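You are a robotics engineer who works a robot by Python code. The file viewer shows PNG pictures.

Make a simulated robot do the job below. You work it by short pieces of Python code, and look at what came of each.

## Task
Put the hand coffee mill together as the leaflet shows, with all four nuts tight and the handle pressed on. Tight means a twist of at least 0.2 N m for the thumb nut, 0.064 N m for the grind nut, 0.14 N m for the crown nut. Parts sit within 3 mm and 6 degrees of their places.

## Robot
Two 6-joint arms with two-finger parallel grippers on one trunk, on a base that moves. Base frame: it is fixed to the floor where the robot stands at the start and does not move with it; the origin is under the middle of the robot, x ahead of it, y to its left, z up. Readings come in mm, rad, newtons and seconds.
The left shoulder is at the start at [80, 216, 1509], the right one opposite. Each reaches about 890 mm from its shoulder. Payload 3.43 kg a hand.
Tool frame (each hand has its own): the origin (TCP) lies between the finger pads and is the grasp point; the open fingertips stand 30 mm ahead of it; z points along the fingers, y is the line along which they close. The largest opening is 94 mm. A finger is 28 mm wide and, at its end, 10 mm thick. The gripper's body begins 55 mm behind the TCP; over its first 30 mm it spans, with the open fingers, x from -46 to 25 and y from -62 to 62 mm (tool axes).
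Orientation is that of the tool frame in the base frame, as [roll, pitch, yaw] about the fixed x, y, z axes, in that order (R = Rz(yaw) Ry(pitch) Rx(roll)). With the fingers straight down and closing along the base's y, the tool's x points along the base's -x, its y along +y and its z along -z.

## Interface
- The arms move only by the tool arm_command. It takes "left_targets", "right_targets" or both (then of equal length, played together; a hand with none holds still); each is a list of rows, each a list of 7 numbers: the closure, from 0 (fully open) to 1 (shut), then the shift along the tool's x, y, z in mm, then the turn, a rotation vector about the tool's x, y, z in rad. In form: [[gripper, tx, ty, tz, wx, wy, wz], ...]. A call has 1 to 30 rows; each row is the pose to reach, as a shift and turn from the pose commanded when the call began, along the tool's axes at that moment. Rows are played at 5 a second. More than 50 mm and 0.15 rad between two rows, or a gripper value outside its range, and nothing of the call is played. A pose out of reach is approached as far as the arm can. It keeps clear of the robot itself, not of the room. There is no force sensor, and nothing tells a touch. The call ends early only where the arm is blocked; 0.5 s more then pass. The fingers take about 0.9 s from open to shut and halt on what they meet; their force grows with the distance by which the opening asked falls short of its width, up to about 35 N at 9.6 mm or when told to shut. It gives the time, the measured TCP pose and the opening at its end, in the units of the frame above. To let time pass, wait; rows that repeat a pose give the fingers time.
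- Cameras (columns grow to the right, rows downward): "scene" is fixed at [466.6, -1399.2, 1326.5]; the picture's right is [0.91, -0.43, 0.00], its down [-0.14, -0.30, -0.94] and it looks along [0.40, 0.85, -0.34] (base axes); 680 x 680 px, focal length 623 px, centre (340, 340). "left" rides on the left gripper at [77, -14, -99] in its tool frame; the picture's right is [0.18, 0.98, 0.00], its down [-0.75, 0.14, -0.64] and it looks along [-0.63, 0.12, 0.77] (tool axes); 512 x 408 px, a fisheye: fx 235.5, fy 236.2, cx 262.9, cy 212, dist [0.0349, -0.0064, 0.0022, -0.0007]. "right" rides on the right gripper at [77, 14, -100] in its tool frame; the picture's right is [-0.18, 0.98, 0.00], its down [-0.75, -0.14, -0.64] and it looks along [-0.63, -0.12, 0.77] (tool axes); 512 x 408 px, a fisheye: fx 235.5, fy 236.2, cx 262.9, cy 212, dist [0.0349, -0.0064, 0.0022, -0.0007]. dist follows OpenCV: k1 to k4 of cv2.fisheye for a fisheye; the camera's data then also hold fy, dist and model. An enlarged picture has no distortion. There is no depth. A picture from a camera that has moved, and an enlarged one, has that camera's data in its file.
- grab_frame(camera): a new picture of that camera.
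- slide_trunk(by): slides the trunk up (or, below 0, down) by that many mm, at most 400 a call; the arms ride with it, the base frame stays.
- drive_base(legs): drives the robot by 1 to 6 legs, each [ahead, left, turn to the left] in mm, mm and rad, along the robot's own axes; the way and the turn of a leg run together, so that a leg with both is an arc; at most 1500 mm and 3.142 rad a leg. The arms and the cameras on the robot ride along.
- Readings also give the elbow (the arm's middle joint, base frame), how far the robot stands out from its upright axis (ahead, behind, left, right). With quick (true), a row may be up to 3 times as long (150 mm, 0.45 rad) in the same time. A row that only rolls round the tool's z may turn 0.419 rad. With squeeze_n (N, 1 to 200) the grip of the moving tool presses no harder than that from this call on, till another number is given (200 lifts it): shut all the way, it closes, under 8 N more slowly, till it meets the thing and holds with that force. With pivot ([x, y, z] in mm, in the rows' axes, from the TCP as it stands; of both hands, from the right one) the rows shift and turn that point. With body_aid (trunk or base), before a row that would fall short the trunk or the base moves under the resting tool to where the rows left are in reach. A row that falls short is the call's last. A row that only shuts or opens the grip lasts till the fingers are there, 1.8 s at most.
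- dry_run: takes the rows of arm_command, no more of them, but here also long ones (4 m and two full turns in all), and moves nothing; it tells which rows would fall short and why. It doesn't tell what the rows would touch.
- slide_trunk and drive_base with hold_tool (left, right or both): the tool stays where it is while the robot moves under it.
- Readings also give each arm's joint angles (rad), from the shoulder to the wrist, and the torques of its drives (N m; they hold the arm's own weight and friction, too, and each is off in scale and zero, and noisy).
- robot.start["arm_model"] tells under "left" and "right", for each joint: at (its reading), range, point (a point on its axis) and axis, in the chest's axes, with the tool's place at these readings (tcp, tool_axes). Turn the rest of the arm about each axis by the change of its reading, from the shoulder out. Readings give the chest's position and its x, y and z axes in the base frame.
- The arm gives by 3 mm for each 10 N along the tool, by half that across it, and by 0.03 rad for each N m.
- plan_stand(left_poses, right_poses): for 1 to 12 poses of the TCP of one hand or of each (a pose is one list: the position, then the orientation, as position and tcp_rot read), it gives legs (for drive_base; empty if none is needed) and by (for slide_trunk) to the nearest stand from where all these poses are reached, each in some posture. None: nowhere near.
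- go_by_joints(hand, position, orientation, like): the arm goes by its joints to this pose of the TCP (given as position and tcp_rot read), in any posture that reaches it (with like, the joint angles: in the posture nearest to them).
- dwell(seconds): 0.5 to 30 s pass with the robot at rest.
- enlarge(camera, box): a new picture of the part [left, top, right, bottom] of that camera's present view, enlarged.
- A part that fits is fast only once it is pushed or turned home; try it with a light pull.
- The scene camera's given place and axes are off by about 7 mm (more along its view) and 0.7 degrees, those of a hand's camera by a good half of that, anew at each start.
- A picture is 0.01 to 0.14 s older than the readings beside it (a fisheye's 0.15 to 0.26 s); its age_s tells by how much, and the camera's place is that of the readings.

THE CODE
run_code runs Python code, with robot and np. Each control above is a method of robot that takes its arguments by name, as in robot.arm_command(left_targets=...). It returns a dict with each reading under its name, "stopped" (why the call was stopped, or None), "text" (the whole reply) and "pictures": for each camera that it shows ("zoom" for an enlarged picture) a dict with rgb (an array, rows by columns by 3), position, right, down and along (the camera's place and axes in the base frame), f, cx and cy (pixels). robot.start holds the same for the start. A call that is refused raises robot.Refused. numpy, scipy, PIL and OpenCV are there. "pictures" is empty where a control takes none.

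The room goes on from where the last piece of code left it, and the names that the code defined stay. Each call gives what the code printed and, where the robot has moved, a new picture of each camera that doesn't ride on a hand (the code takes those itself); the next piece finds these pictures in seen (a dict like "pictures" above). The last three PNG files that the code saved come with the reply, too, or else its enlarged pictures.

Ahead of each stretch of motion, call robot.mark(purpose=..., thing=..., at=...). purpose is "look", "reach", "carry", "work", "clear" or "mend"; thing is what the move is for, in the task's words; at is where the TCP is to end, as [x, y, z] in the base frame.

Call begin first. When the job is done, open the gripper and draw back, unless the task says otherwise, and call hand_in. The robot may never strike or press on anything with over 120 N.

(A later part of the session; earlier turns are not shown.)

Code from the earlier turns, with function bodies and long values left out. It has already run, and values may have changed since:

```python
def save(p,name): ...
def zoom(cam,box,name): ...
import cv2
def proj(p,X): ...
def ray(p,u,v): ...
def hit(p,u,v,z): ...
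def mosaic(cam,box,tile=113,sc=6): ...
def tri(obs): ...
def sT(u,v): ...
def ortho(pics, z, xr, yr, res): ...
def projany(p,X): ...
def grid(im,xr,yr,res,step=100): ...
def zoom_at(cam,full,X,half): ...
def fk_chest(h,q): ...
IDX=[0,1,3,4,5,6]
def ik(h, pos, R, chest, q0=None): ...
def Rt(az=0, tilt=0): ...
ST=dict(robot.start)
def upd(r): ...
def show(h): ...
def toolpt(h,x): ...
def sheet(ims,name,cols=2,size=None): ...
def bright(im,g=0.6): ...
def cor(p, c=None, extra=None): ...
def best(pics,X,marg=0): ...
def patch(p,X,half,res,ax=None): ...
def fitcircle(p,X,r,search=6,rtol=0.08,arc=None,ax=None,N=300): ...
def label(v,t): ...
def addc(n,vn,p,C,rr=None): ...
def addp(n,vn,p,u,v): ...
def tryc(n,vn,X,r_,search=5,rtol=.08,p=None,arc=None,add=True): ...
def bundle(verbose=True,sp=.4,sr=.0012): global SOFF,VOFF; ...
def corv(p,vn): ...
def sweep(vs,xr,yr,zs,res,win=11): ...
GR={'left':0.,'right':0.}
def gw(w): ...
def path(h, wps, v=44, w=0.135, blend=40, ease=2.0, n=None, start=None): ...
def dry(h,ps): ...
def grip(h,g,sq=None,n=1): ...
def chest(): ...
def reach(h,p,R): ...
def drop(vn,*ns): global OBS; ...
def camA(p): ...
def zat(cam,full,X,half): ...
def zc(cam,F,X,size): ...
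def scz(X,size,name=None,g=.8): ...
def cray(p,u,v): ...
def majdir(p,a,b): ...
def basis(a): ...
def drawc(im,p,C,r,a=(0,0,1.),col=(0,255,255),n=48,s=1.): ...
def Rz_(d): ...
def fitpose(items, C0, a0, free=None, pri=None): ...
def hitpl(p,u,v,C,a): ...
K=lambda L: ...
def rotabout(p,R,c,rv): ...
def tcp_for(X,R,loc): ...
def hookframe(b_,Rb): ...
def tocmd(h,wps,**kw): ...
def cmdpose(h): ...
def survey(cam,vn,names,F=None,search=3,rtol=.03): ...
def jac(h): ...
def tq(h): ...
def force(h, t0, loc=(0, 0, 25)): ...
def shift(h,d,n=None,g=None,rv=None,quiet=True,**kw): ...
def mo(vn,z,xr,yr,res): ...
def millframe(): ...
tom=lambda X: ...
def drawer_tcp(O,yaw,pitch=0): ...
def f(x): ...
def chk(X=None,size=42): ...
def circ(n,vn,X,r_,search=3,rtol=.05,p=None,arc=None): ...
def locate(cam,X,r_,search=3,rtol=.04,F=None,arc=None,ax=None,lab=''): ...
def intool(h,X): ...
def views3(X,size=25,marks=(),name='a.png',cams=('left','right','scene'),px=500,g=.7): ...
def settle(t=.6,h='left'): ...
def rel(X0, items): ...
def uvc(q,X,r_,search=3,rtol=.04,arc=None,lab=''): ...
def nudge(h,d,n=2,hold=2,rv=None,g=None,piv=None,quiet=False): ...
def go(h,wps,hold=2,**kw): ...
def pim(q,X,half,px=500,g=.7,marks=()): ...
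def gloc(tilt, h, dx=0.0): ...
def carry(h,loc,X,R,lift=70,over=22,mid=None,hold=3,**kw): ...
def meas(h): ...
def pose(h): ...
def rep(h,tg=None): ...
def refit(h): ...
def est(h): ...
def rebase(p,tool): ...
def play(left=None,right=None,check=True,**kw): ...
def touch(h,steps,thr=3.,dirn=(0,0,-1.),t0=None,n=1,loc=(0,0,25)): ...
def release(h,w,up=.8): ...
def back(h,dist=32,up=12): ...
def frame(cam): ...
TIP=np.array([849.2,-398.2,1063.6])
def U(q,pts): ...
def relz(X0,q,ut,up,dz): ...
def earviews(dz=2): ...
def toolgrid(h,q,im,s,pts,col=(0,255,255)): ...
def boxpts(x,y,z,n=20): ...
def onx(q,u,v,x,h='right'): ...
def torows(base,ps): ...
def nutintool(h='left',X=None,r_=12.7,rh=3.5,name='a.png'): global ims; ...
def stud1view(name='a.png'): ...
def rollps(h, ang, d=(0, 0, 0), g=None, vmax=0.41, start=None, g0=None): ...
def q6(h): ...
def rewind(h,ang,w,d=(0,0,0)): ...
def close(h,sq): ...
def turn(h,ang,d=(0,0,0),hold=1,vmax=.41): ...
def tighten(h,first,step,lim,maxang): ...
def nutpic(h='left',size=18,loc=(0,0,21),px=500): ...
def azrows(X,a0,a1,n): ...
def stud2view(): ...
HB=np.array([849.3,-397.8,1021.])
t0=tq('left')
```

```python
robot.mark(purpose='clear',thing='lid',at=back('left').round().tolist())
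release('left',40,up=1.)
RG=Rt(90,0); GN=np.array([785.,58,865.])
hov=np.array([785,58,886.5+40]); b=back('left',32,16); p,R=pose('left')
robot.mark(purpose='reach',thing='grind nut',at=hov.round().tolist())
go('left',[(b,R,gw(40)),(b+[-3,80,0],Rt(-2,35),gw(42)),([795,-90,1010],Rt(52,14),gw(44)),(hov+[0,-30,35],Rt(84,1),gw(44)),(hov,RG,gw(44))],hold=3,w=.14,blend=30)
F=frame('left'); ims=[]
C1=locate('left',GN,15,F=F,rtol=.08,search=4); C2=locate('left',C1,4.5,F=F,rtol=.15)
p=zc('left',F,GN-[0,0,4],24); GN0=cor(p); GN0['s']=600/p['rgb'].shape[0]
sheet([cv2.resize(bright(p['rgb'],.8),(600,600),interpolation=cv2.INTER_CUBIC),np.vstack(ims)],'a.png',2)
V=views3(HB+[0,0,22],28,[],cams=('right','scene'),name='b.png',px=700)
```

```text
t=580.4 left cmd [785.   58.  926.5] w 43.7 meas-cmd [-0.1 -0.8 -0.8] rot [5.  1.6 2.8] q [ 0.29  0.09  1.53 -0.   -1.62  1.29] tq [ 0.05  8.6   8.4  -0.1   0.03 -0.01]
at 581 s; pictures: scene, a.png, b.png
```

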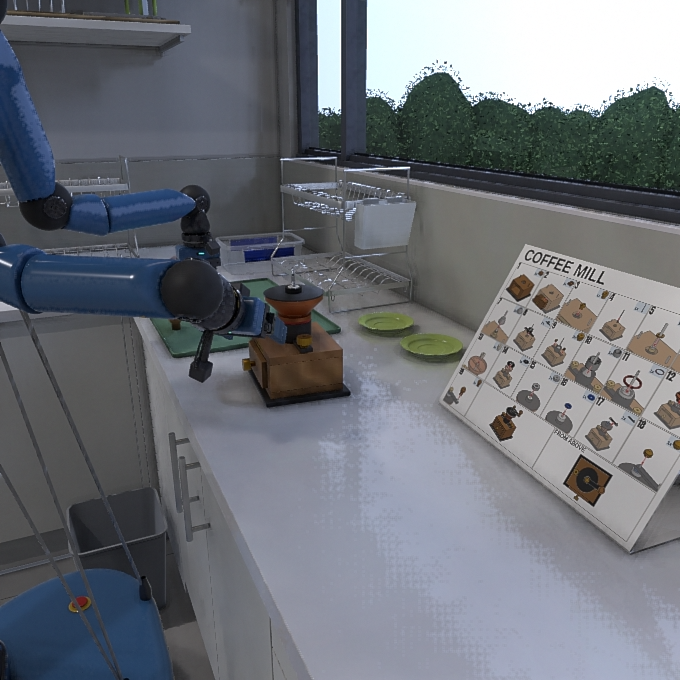

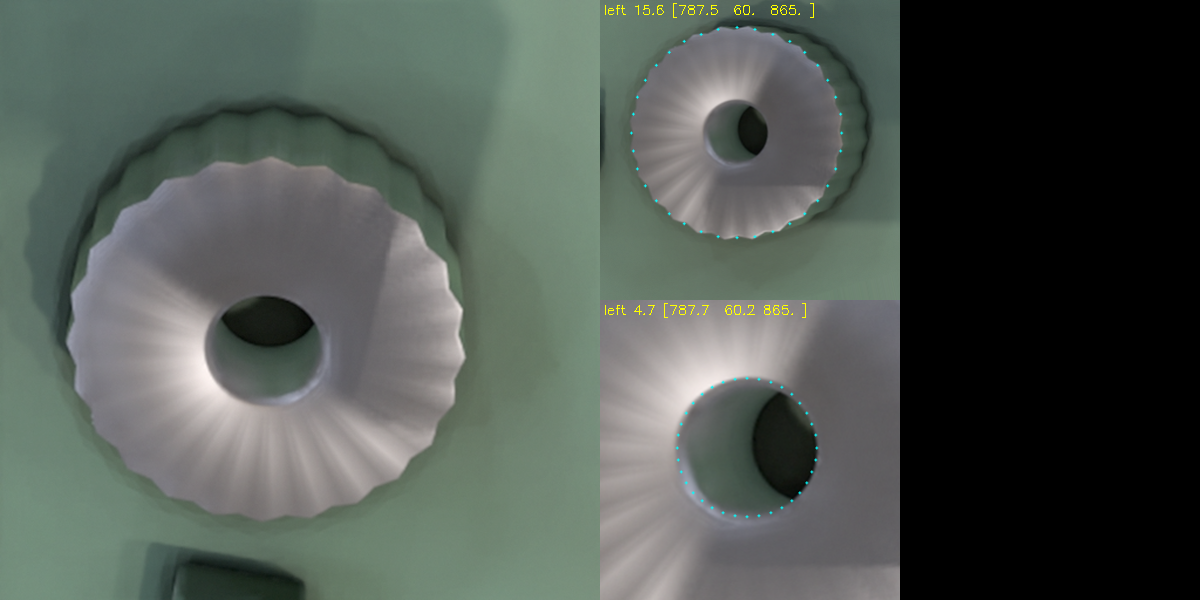

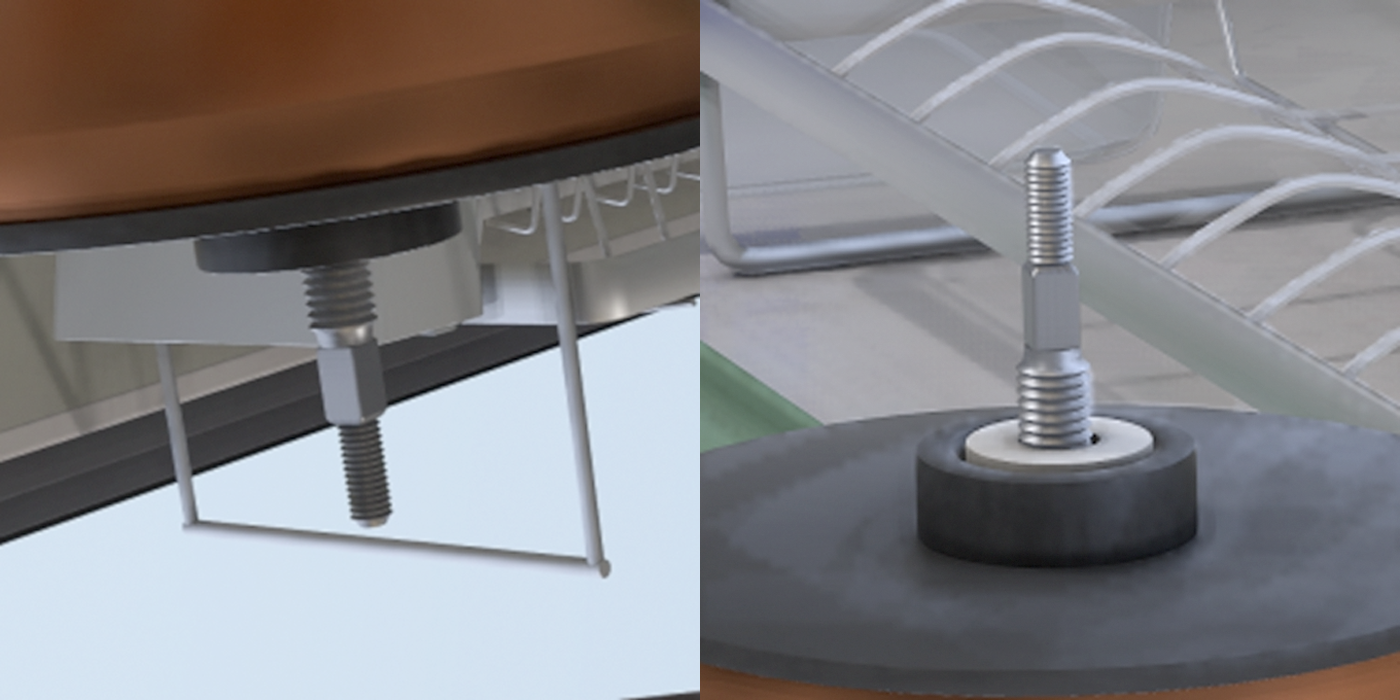

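```python
C,a,fr=fitpose([(GN0,'h',4.6,U(GN0,[(205,347),(330,352),(268,296),(266,407)])),(GN0,0,4.6,U(GN0,[(268,346),(240,338),(300,336)])),(GN0,'h','r',U(GN0,[(68,342),(466,355),(271,157),(266,521),(163,179),(391,203),(142,486),(399,477)])),(GN0,0,'r',U(GN0,[(265,107),(213,113),(313,113),(360,132),(165,131)]))],[787.5,60,853.7],[0,0,1.],free=dict(h=10,r=16),pri=lambda C,a,fr:[(C[2]-853.7)*3,a[0]*100,a[1]*100])
GH=fr['h']; tg=np.array([C[0],C[1],853.7+2.3+30]); robot.mark(purpose='reach',thing='grind nut',at=tg.round().tolist())
go('left',[(tg,RG,gw(41))],v=22,hold=3)
NUT1=nutintool(X=np.array([C[0],C[1],853.7+GH]),r_=15.7,rh=4.6)
```

```text
C [787.49  60.7  853.71] axis [-0.0, -0.0, 1.0] az -113.1 el 90.0 {'h': 10.2, 'r': 16.1} rms 0.19
t=582.5 left cmd [787.49  60.7  886.  ] w 41.2 meas-cmd [ 0.61  0.2  -1.4 ] rot [ 0.    0.59 -1.2 ] q [ 0.29  0.12  1.37  0.   -1.49  1.28] tq [ 0.52  9.07  7.98 -0.08 -0.03  0.05]
[-0.63 -0.39 22.07] [-0.41 -0.42 22.07]
at 583 s; pictures: scene, a.png
```

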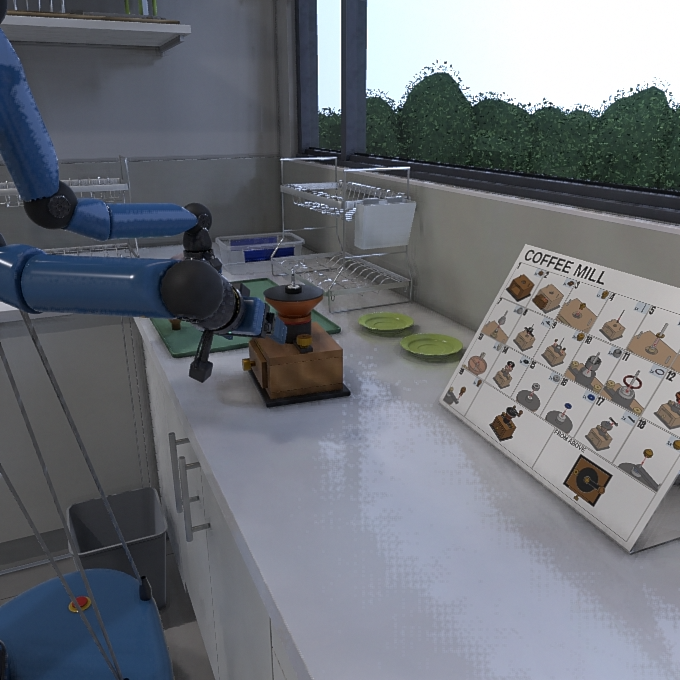

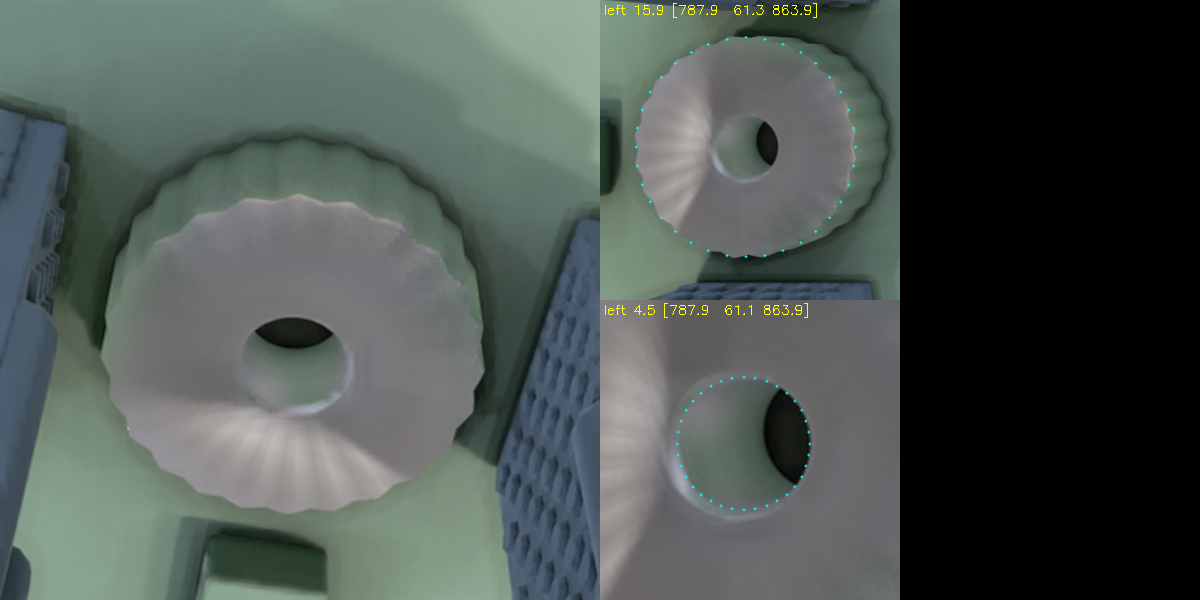

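```python
close('left',18); settle(.5)
p,R=pose('left'); RP=Rt(125,0); tg=np.array([850.2,-399.0,1100.5])
robot.mark(purpose='carry',thing='grind nut',at=tg.round().tolist())
go('left',[(p+[0,-2,55],Rt(92,0)),([845,-130,1020],Rt(105,0)),([866,-310,1100],Rt(119,0)),(tg+[3,22,11],Rt(124,0)),(tg+[0,0,7],RP),(tg,RP)],blend=22,hold=3)
V=views3(TIP+[0,0,4],24,[],px=600)
```

```text
t=584.9 left cmd [787.49  60.7  886.  ] w 29.0 meas-cmd [ 1.01  0.2  -1.  ] rot [-0.   -0.59 -1.2 ] q [ 0.29  0.12  1.37  0.   -1.49  1.28] tq [ 0.55  9.21  7.55 -0.05  0.02 -0.02]
t=589.4 left cmd [ 850.2 -399.  1100.5] w 29.0 meas-cmd [ 1.8 -1.6 -1.4] rot [ 2.06 -2.95 -2.07] q [-0.67  0.64  1.25 -0.   -1.89  2.85] tq [ 0.6  17.95  7.81 -0.06  0.02 -0.03]
at 590 s; pictures: scene, a.png
```

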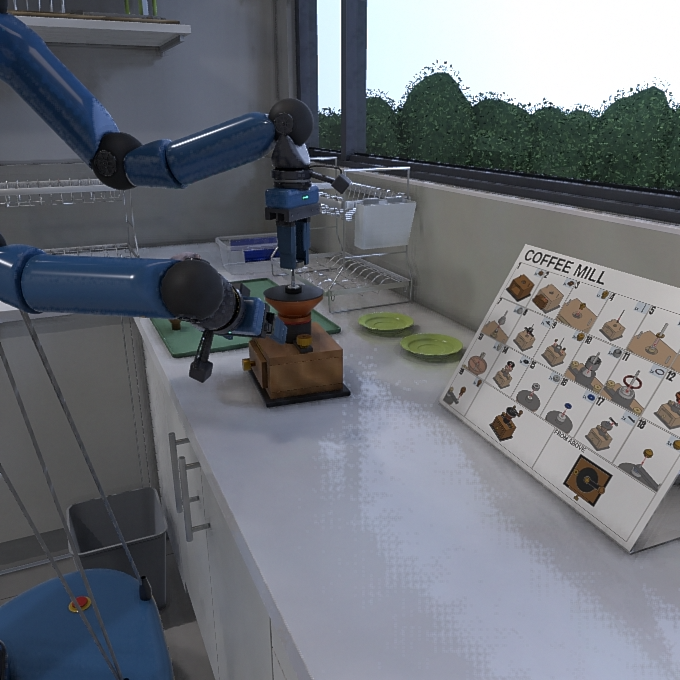

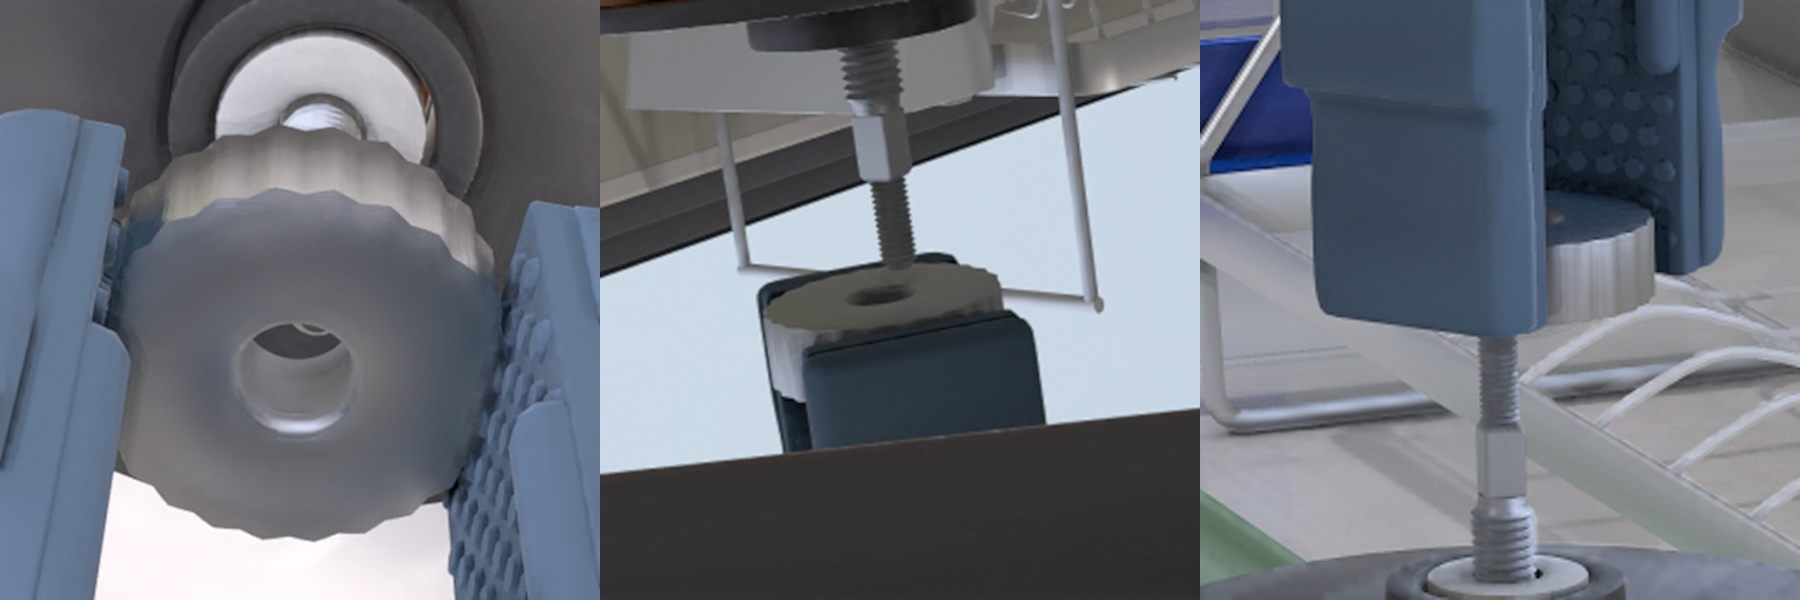

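```python
d_=rel(TIP,[(V['right'],(300,266),(280,294),0),(V['scene'],(298,325),(325,292),0),(V['left'],(314,322),(295,379),10.2)])
t0=tq('left'); p,R=pose('left'); c=np.array([-d_[0]*.7,-d_[1]*.7,0])
go('left',[(p+c+[0,0,-2],R),(p+c+[0,0,-13],R)],v=9,blend=2,hold=2); print(force('left',t0))
V=views3(TIP+[0,0,-8],24,[],px=600)
```

```text
offset [ 3.33 -1.34  3.79] res [0.15, 0.32, 0.35]
t=591.1 left cmd [ 847.87 -398.06 1087.5 ] w 29.0 meas-cmd [ 1.13 -0.14 -1.5 ] rot [ 1.48 -2.13 -2.07] q [-0.67  0.62  1.24 -0.   -1.86  2.85] tq [ 0.43 17.76  8.22 -0.07  0.01 -0.01]
[ 0.11  0.02 -0.28]
at 591 s; pictures: scene, a.png
```

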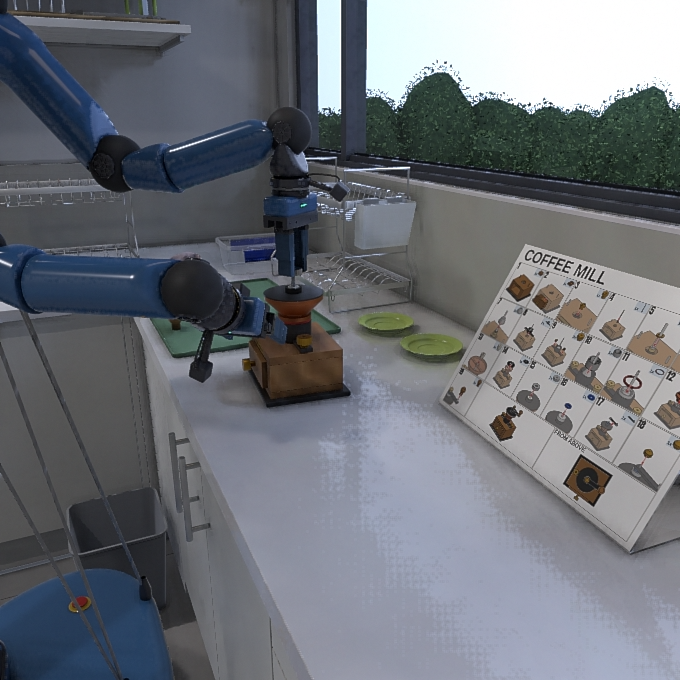

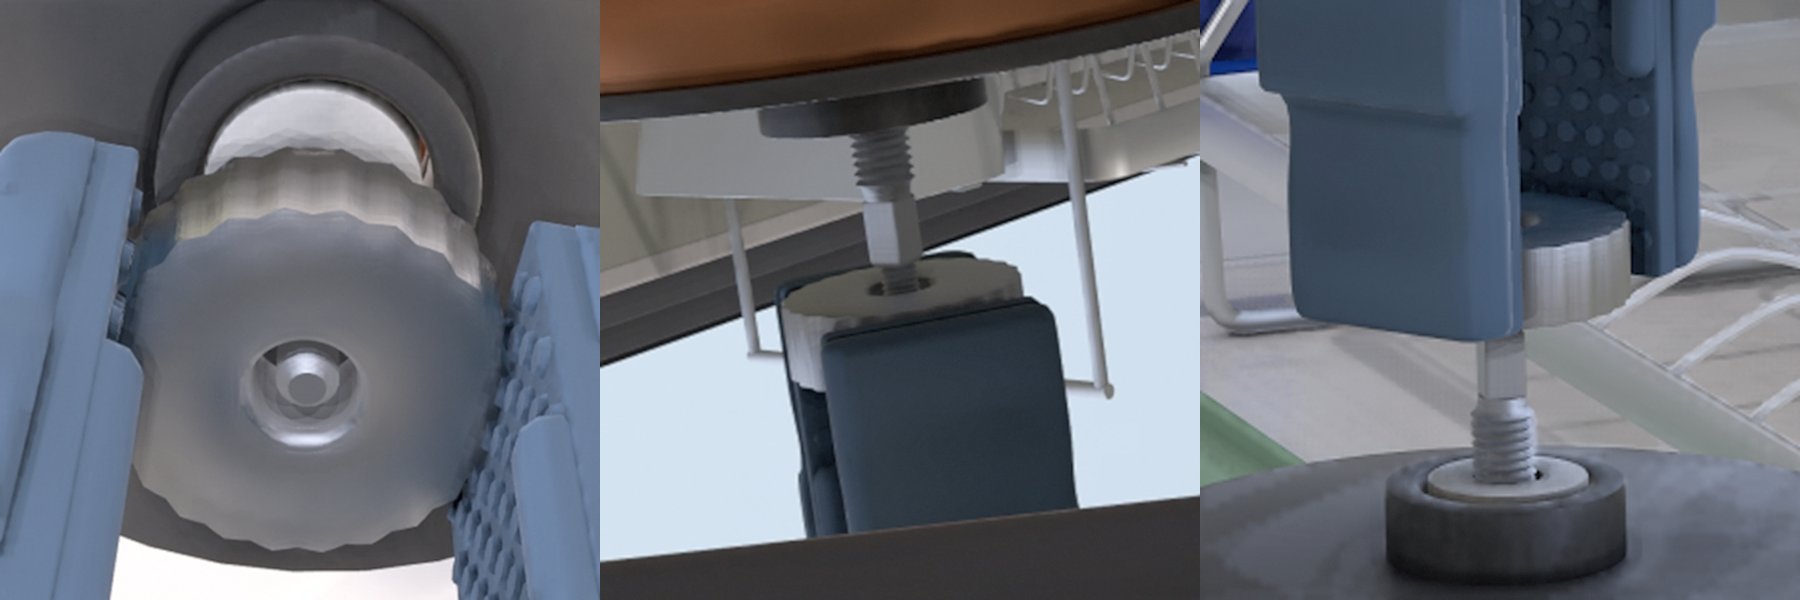

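```python
hitq=touch('left',[5.5,7,3,1.5,1.5,1.2],thr=3,t0=t0)
def topviews(z=1045,size=22,px=600,cams=('left','right','scene')):
    return views3(np.array([849.5,-398.,z]),size,[],px=px,cams=cams)
V=topviews()
```

```text
step 5.5 cmd [ 847.87 -398.06 1082.  ] dev [0.93 0.86 0.1 ] F [-0.11  0.25  0.79]
  step 7 cmd [ 847.87 -398.06 1075.  ] dev [-1.27  0.36 -1.5 ] F [ 0.16 -0.29  0.73]
  step 3 cmd [ 847.87 -398.06 1072.  ] dev [0.93 0.06 0.4 ] F [ 0.35 -0.2  -0.03]
  step 1.5 cmd [ 847.87 -398.06 1070.5 ] dev [ 0.53 -0.84 -2.3 ] F [-0.07 -0.15 -0.01]
  step 1.5 cmd [ 847.87 -398.06 1069.  ] dev [ 1.53 -1.04  1.  ] F [-0.42  1.09  1.05]
  step 1.2 cmd [ 847.87 -398.06 1067.8 ] dev [ 1.03 -0.84  2.1 ] F [0.56 0.5  3.46]
at 597 s; pictures: scene, a.png
```

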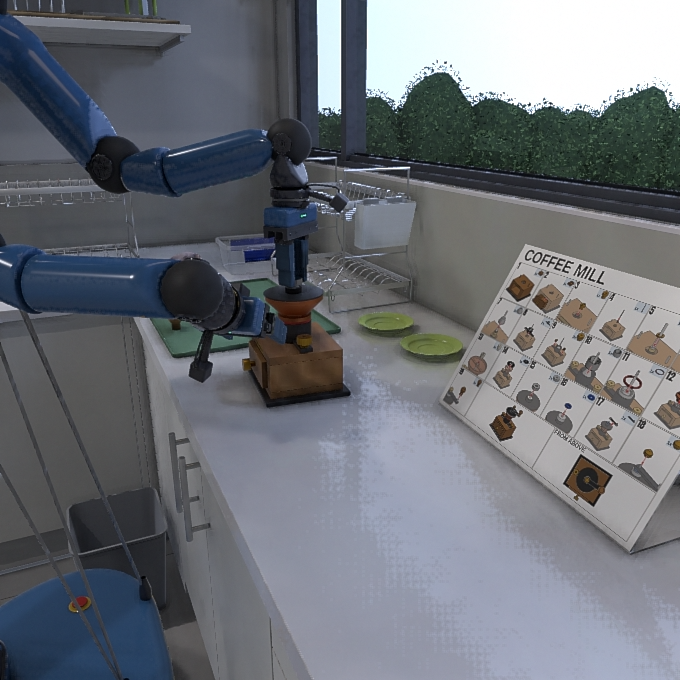

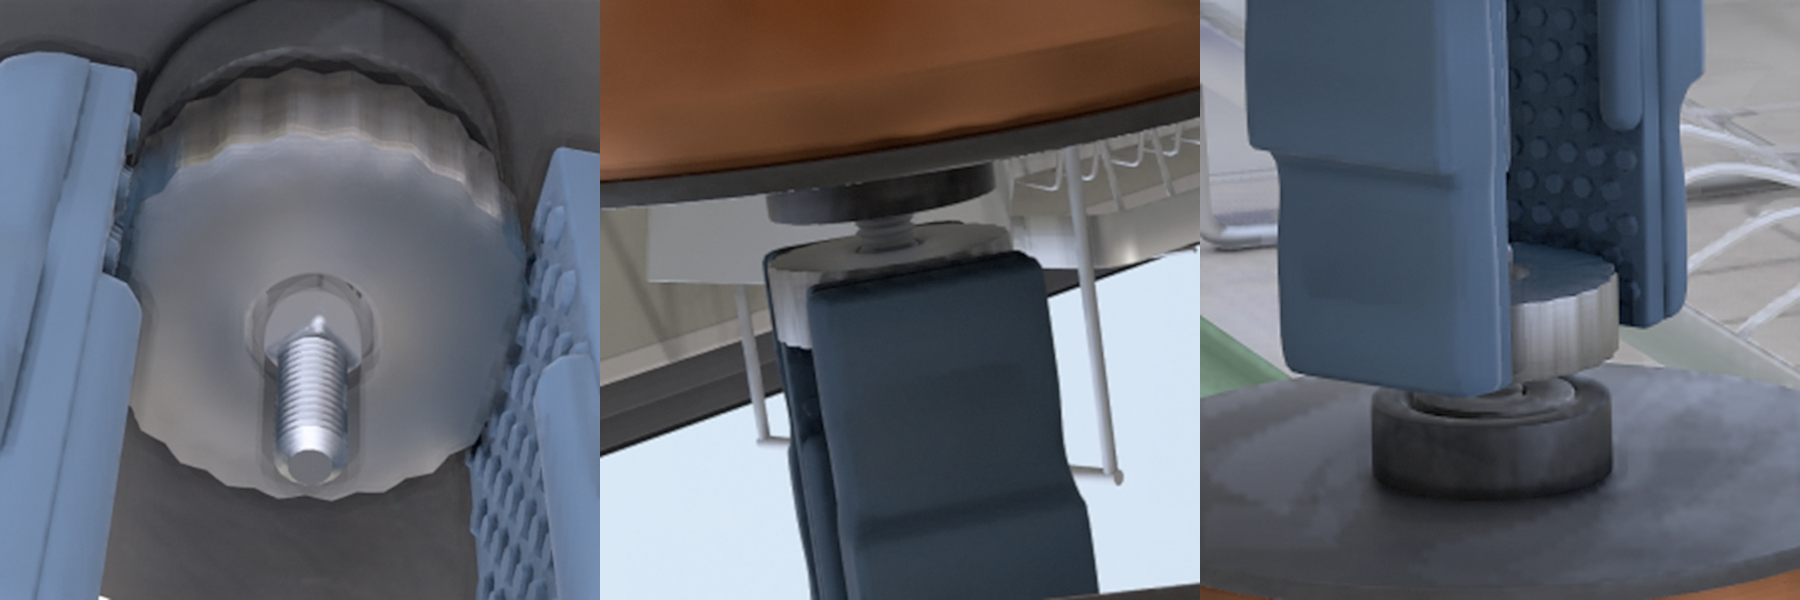

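```python
robot.mark(purpose='work',thing='grind nut',at=pose('left')[0].round().tolist())
def sqpic(z=1050.3,half=8,px=400):
    F=frame('left'); X=toolpt('left',[0,0,0])[0]; X[2]=z; p=zc('left',F,X,12); return pim(cor(p),X,half,px,g=.8)
o=[sqpic()]
turn('left',2.0,hold=2); print(force('left',t0)); o.append(sqpic())
sheet(o,'b.png',2)
V=topviews()
```

```text
t=598.4 left cmd [ 847.87 -398.06 1067.8 ] w 29.0 meas-cmd [ 0.83 -0.14  1.3 ] rot [-2.8  -4.59  3.92] q [-0.67  0.61  1.2   0.   -1.81  0.85] tq [ 0.37 15.74  6.96  0.11  0.01 -0.07]
[0.43 0.47 3.47]
at 599 s; pictures: scene, b.png, a.png
```

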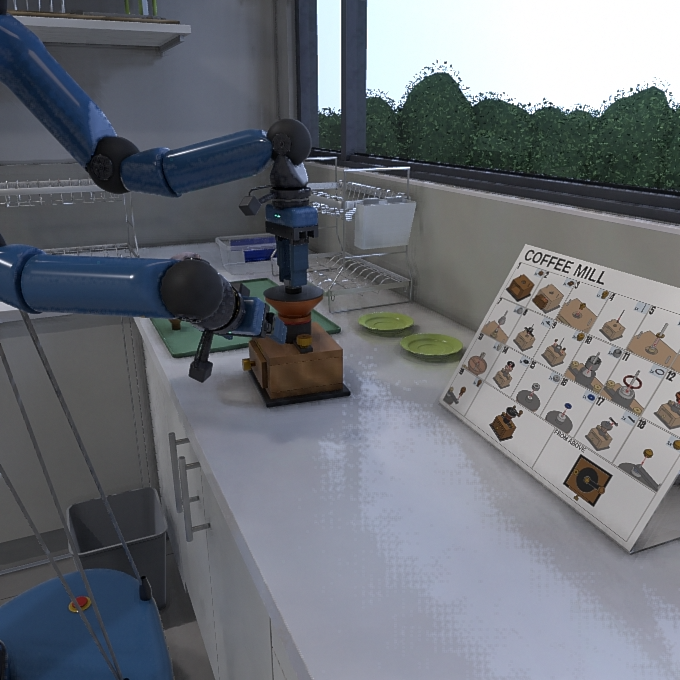

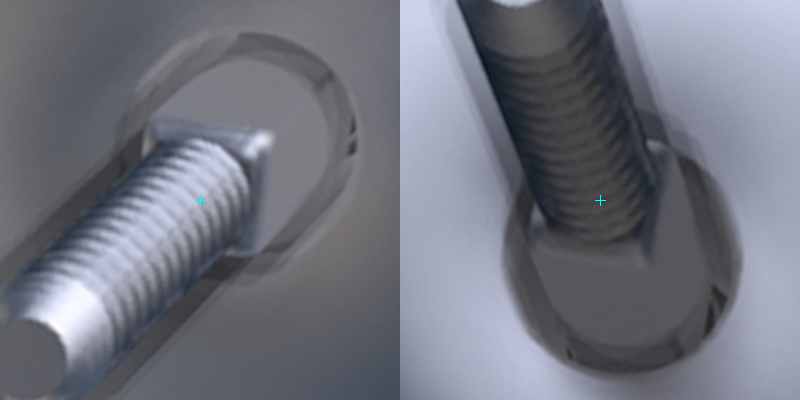

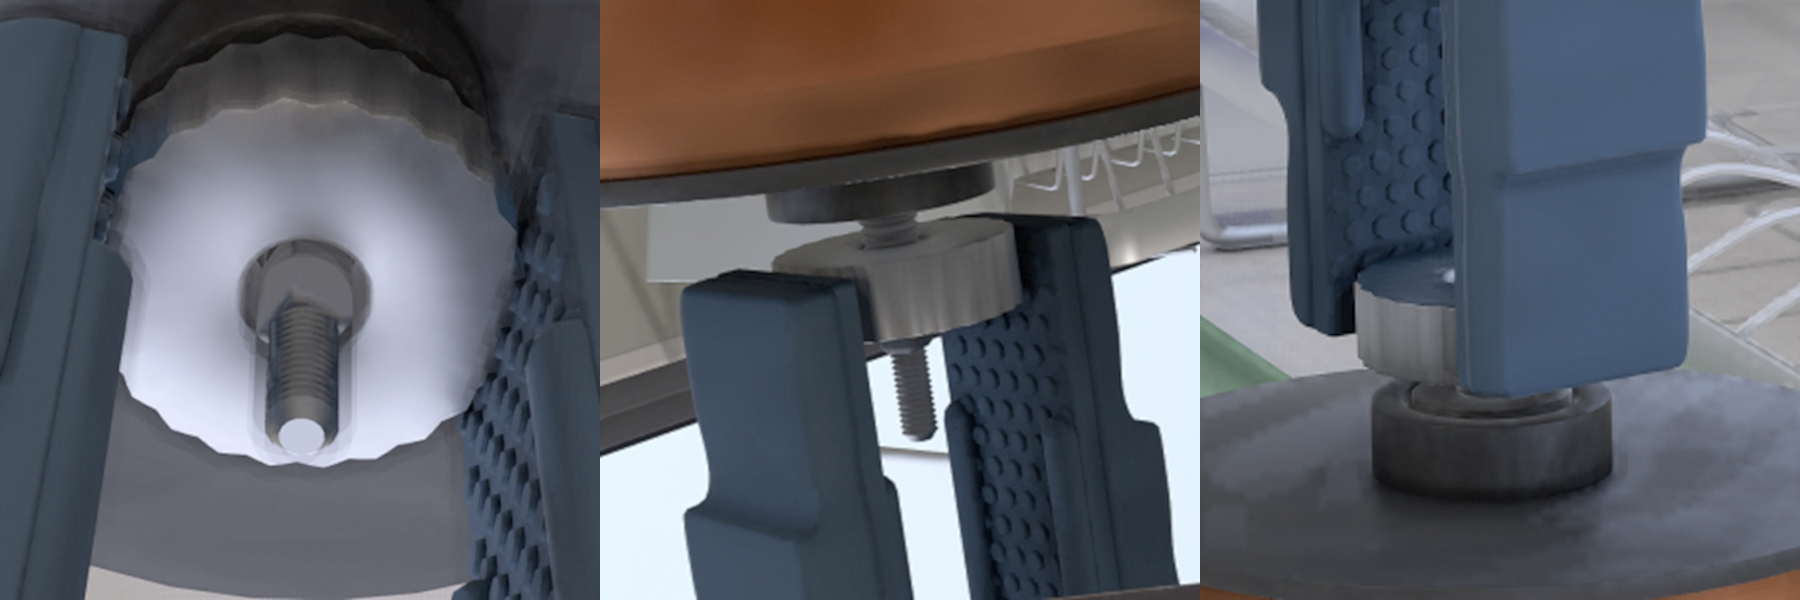

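```python
def gapic(z=1040,size=18,px=400):
    Fr=frame('right'); p=zc('right',Fr,np.array([849.5,-398,z]),size); return cv2.resize(bright(p['rgb'],.6),(px,px),interpolation=cv2.INTER_CUBIC)
turn('left',3.72,d=(0,0,0),hold=2); o=[sqpic(),gapic()]
for k in range(2):
    rewind('left',5.72,39,d=(0,0,.9) if k==0 else (0,0,0)); t0=tq('left'); close('left',15); print('w',ST['left_width'],force('left',t0))
    turn('left',5.72,d=(0,0,-1.1),hold=2); print(force('left',t0)); o+=[sqpic(),gapic()]
sheet(o,'a.png',4)
```

```text
t=601.5 left cmd [ 847.87 -398.06 1067.8 ] w 29.0 meas-cmd [-0.47  0.06  0.1 ] rot [-0.61 -3.   -0.25] q [-0.67  0.61  1.2   0.   -1.81 -2.87] tq [ 0.15 15.82  7.46  0.02 -0.27  0.05]
w 30.8 [ 1.01 -0.52 -1.57]
t=613.1 left cmd [ 847.87 -398.06 1067.6 ] w 29.2 meas-cmd [ 0.23 -0.04  0.4 ] rot [-2.63 -2.15 -0.26] q [-0.67  0.61  1.2   0.   -1.81 -2.87] tq [ 0.68 15.75  6.68 -0.04  0.19 -0.01]
[-0.84  0.54  3.97]
w 30.8 [-0.11  0.01  0.48]
t=624.5 left cmd [ 847.87 -398.06 1066.5 ] w 29.1 meas-cmd [ 1.23 -0.54 -0.7 ] rot [-1.62  2.85 -1.25] q [-0.67  0.61  1.19  0.   -1.8  -2.87] tq [ 0.24 15.5   7.33  0.08 -0.56  0.03]
[ 2.45 -1.29  0.54]
at 625 s; pictures: scene, a.png
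```

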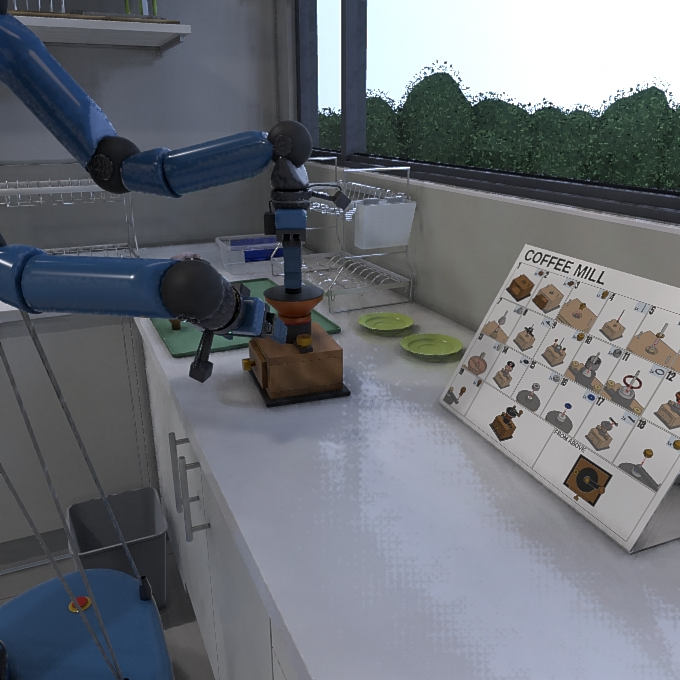

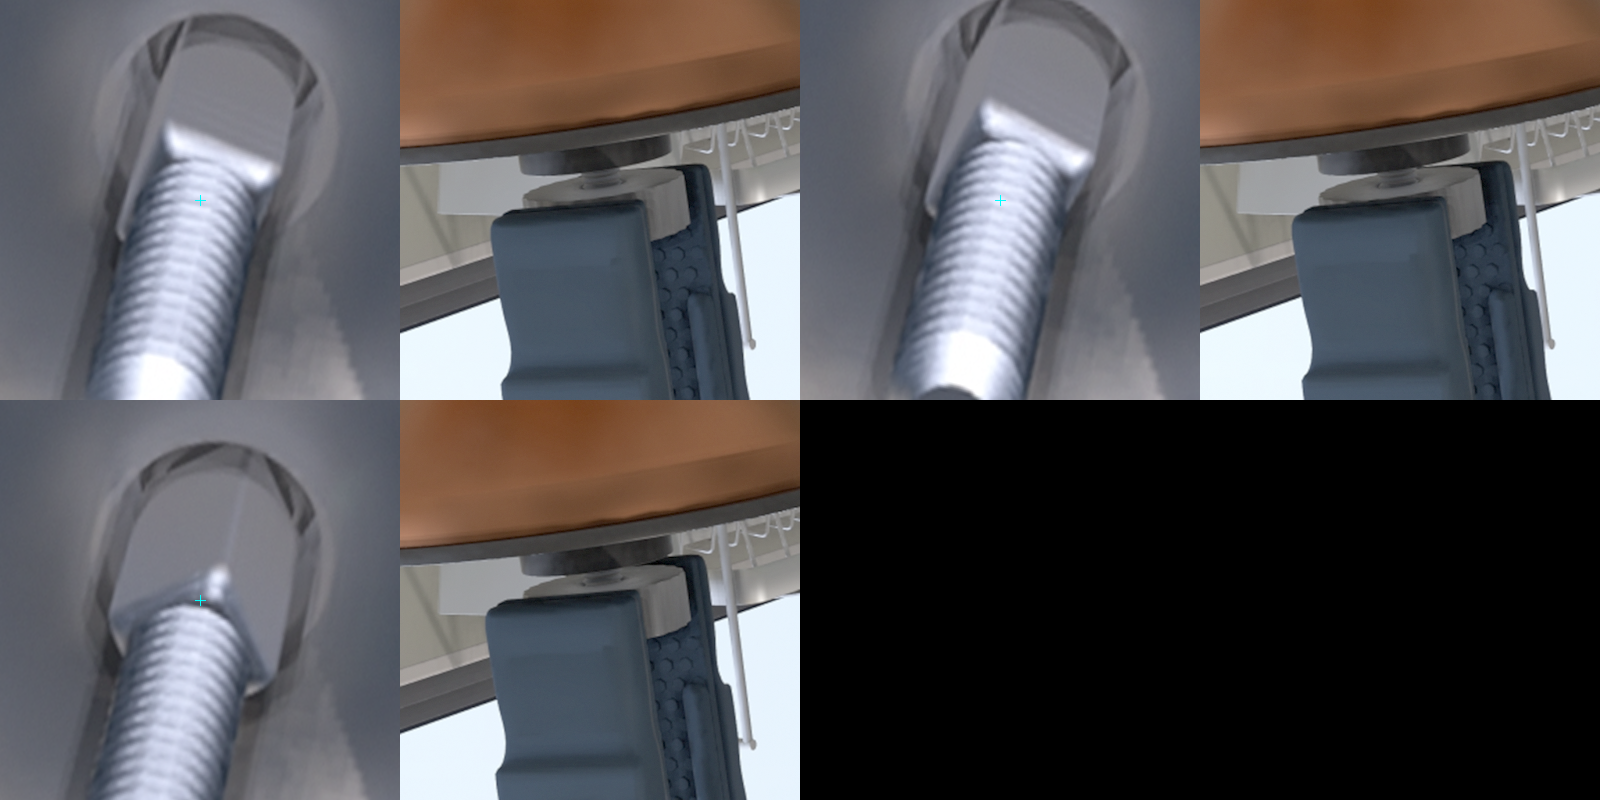

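```python
V=topviews(z=1042,size=17,px=660)
big=[cv2.resize(o[i][130:250,100:320],None,fx=3,fy=3,interpolation=cv2.INTER_CUBIC) for i in(1,3,5)]
sheet(big,'b.png',3)
```

```text
at 625 s; pictures: a.png, b.png
```

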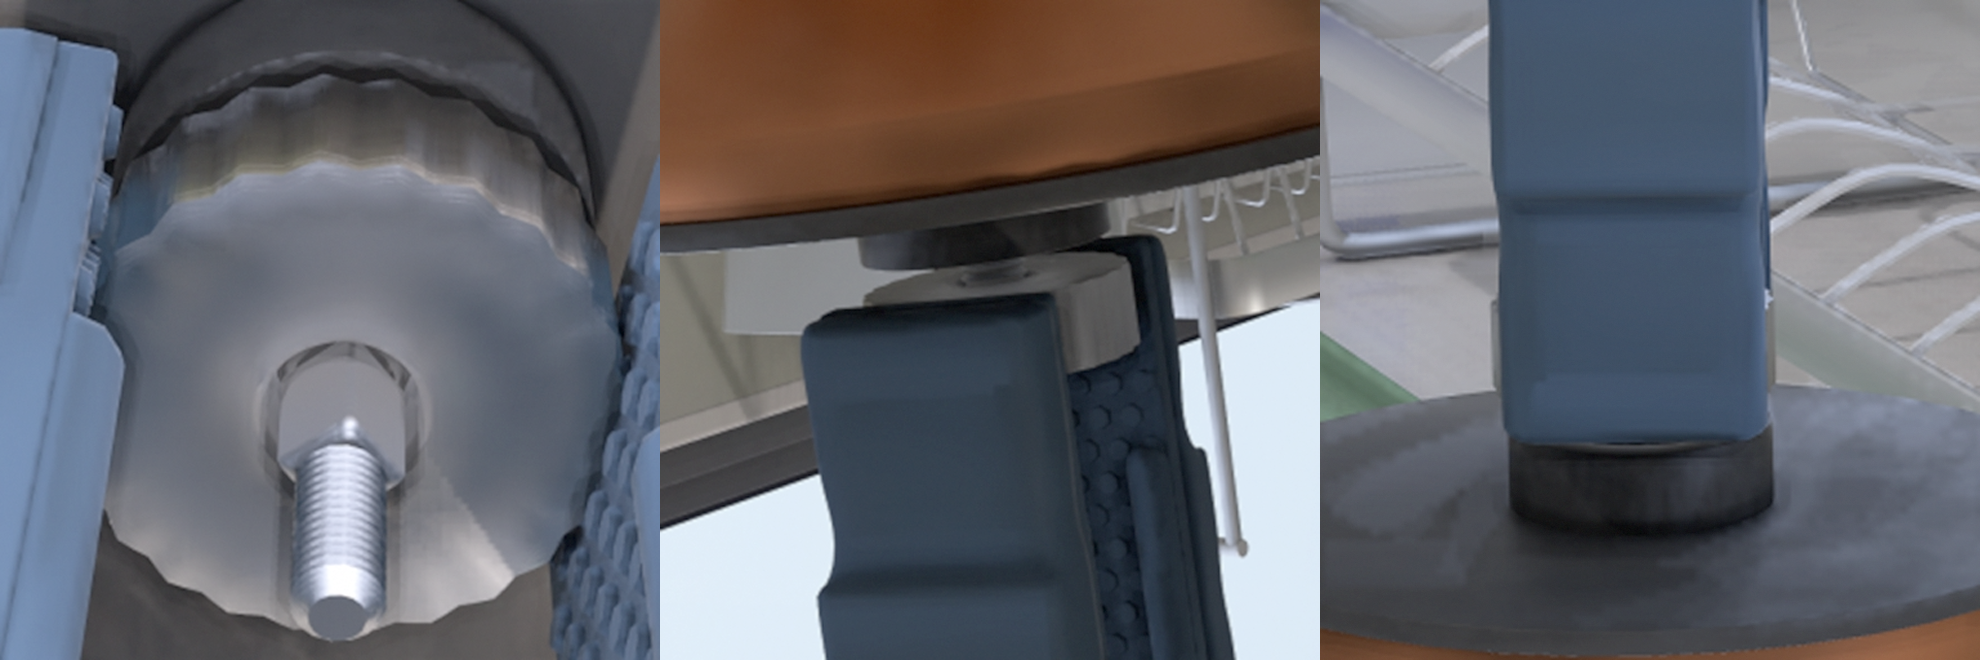

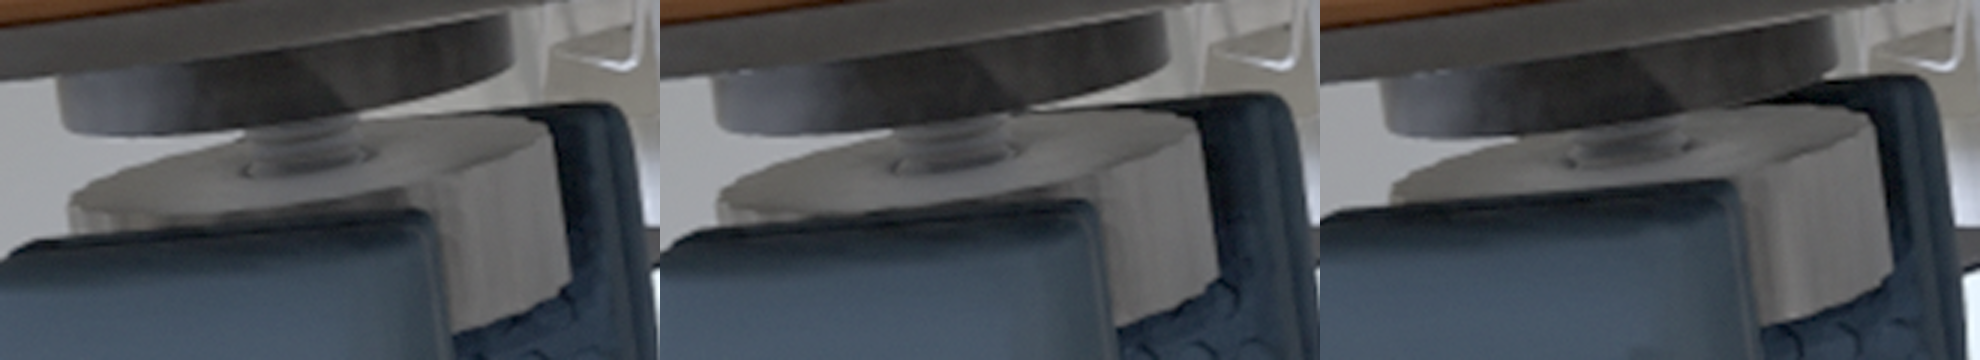

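```python
def gapbig():
    Fr=frame('right'); p=zc('right',Fr,np.array([849.5,-398,1040]),18); im=cv2.resize(bright(p['rgb'],.6),(1200,1200),interpolation=cv2.INTER_CUBIC); return im[390:790,300:960].copy()
def tqm(h='left',n=6):
    T=[]
    for i in range(n): T.append(np.array(robot.grab_frame(camera=h).get(h+'_joint torques',[np.nan]*7))[IDX])
    return np.array(T)
print(tqm(n=3))
rewind('left',5.72,39,d=(0,0,.6)); t0=tq('left'); close('left',34); settle(.5)
o=[sqpic(),gapbig()]
ZG=pose('left')[0][2]
shift('left',[0,0,-6.5],n=2); print(force('left',t0),meas('left')[0])
turn('left',5.72,hold=2); print(force('left',t0)); o+=[sqpic(),gapbig()]
sheet(o,'a.png',2)
```

```text
[[nan nan nan nan nan nan]
 [nan nan nan nan nan nan]
 [nan nan nan nan nan nan]]
t=631.7 left cmd [ 847.87 -398.06 1067.1 ] w 30.5 meas-cmd [ 1.03 -0.04 -0.2 ] rot [ 3.13 -0.97  3.93] q [-0.67  0.62  1.19 -0.   -1.8   2.85] tq [ 0.36 17.06  8.01 -0.08  0.    0.01]
[ 1.44 -0.03  9.67] [ 848.5 -398.1 1066. ]
t=636.7 left cmd [ 847.87 -398.06 1060.6 ] w 28.9 meas-cmd [-0.27 -0.54  3.4 ] rot [-2.09 -3.46 -0.26] q [-0.67  0.61  1.18  0.   -1.79 -2.87] tq [ 0.02 13.25  5.34 -0.05  0.09 -0.05]
[0.3  0.29 6.9 ]
at 637 s; pictures: scene, a.png
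```

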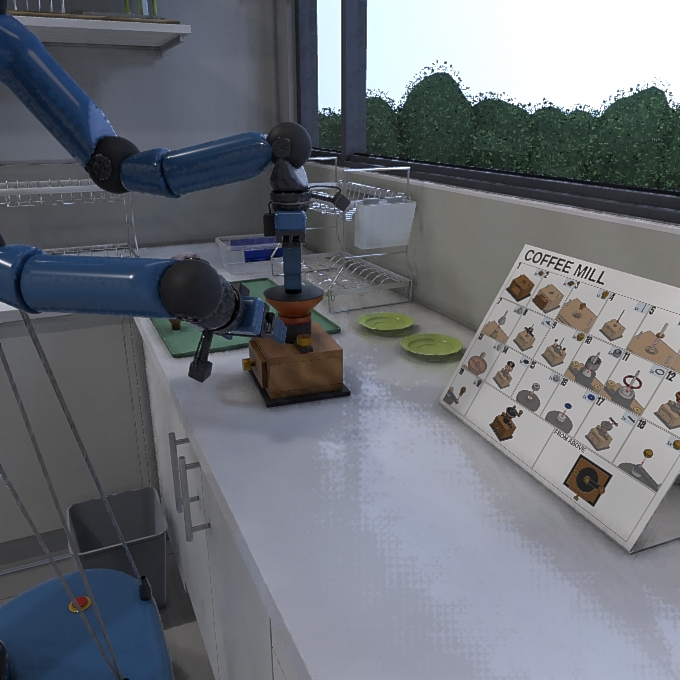

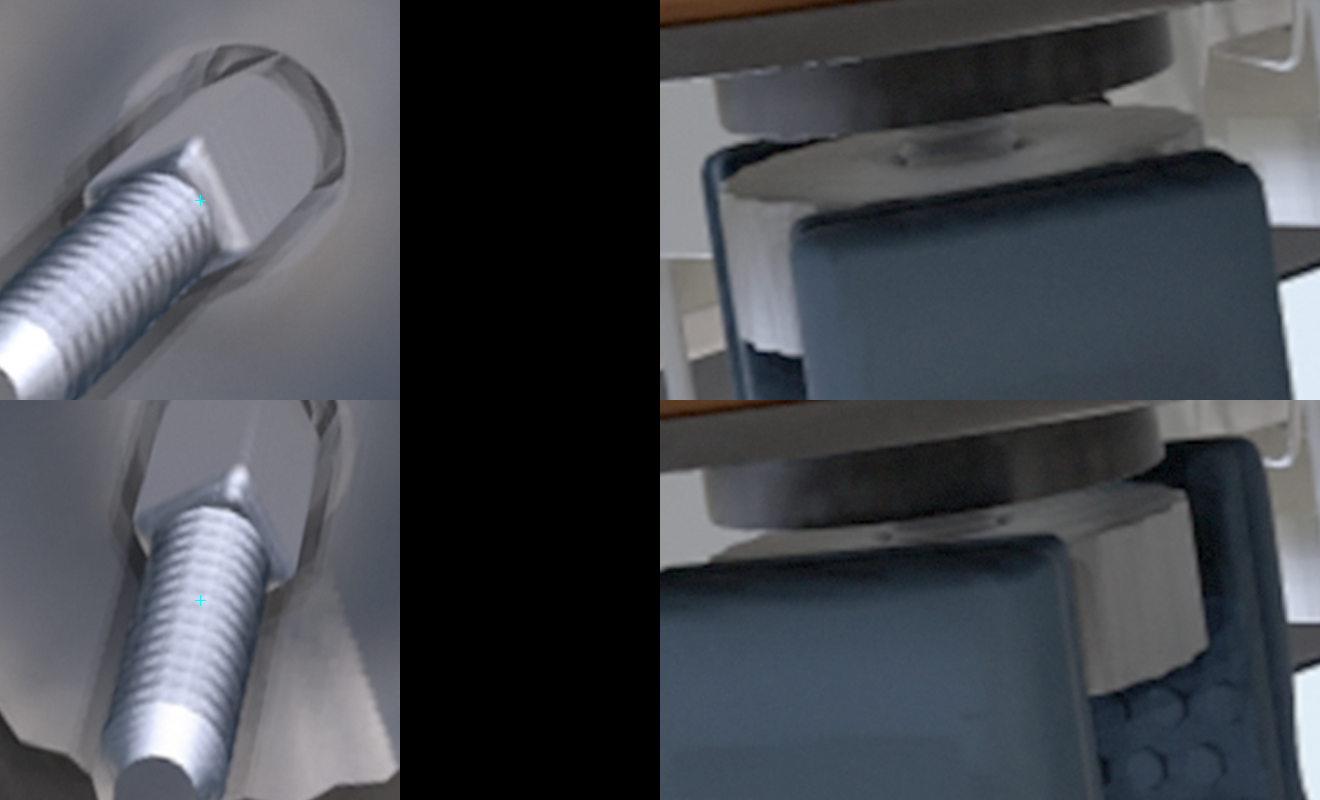

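```python
def pstroke(ang,zfree,press,w=39,back_=None):
    p,R=pose('left'); p=p.copy(); p[2]=zfree
    play(left=[(p,R,GR['left'])],quiet=True)
    rewind('left',ang if back_ is None else back_,w); t0=tq('left'); close('left',34); settle(.4)
    shift('left',[0,0,-press],n=2); print('pressed',force('left',t0),meas('left')[0]); return t0
t0=pstroke(5.72,1065.6,7.)
turn('left',5.72,hold=2); print(force('left',t0)); o=[sqpic(),gapbig()]
sheet(o,'a.png',2)
```

```text
Traceback (most recent call last):
  File "code206", line 6, in <module>
    t0=pstroke(5.72,1065.6,7.)
  File "code206", line 4, in pstroke
    rewind('left',ang if back_ is None else back_,w); t0=tq('left'); close('left',34); settle(.4)
                                                                                       ~~~~~~^^^^
  File "code86", line 2, in settle
    def settle(t=.6,h='left'): upd(robot.dwell(seconds=t)); rep(h)
                                   ~~~~~~~~~~~^^^^^^^^^^^
Refused: 0.4 is not a number from 0.5 to 30
at 644 s; pictures: scene
```

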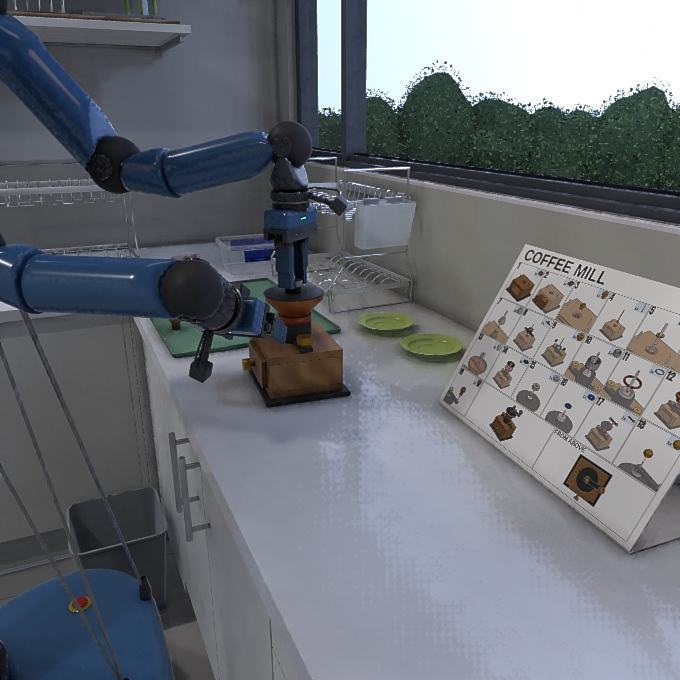

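```python
def pstroke(ang,zfree,press,w=39):
    p,R=pose('left'); p=p.copy(); p[2]=zfree
    play(left=[(p,R,GR['left'])],quiet=True)
    rewind('left',ang,w); t0=tq('left'); close('left',34); settle(.5)
    shift('left',[0,0,-press],n=2); print('pressed',force('left',t0),meas('left')[0]); return t0
shift('left',[0,0,-7],n=2); print('pressed',force('left',t0),meas('left')[0])
turn('left',5.72,hold=2); print(force('left',t0)); o=[sqpic(),gapbig()]
sheet(o,'a.png',2)
```

```text
pressed [0.98 0.49 9.69] [ 848.5 -399.3 1064.2]
t=648.7 left cmd [ 847.87 -398.06 1058.6 ] w 28.7 meas-cmd [ 0.73 -0.04  4.2 ] rot [-4.09 -0.46  3.74] q [-0.67  0.61  1.18  0.   -1.79 -2.87] tq [ 1.16 13.92  5.73 -0.28  0.21 -0.08]
[-0.96 -0.48  6.09]
at 649 s; pictures: scene, a.png
```

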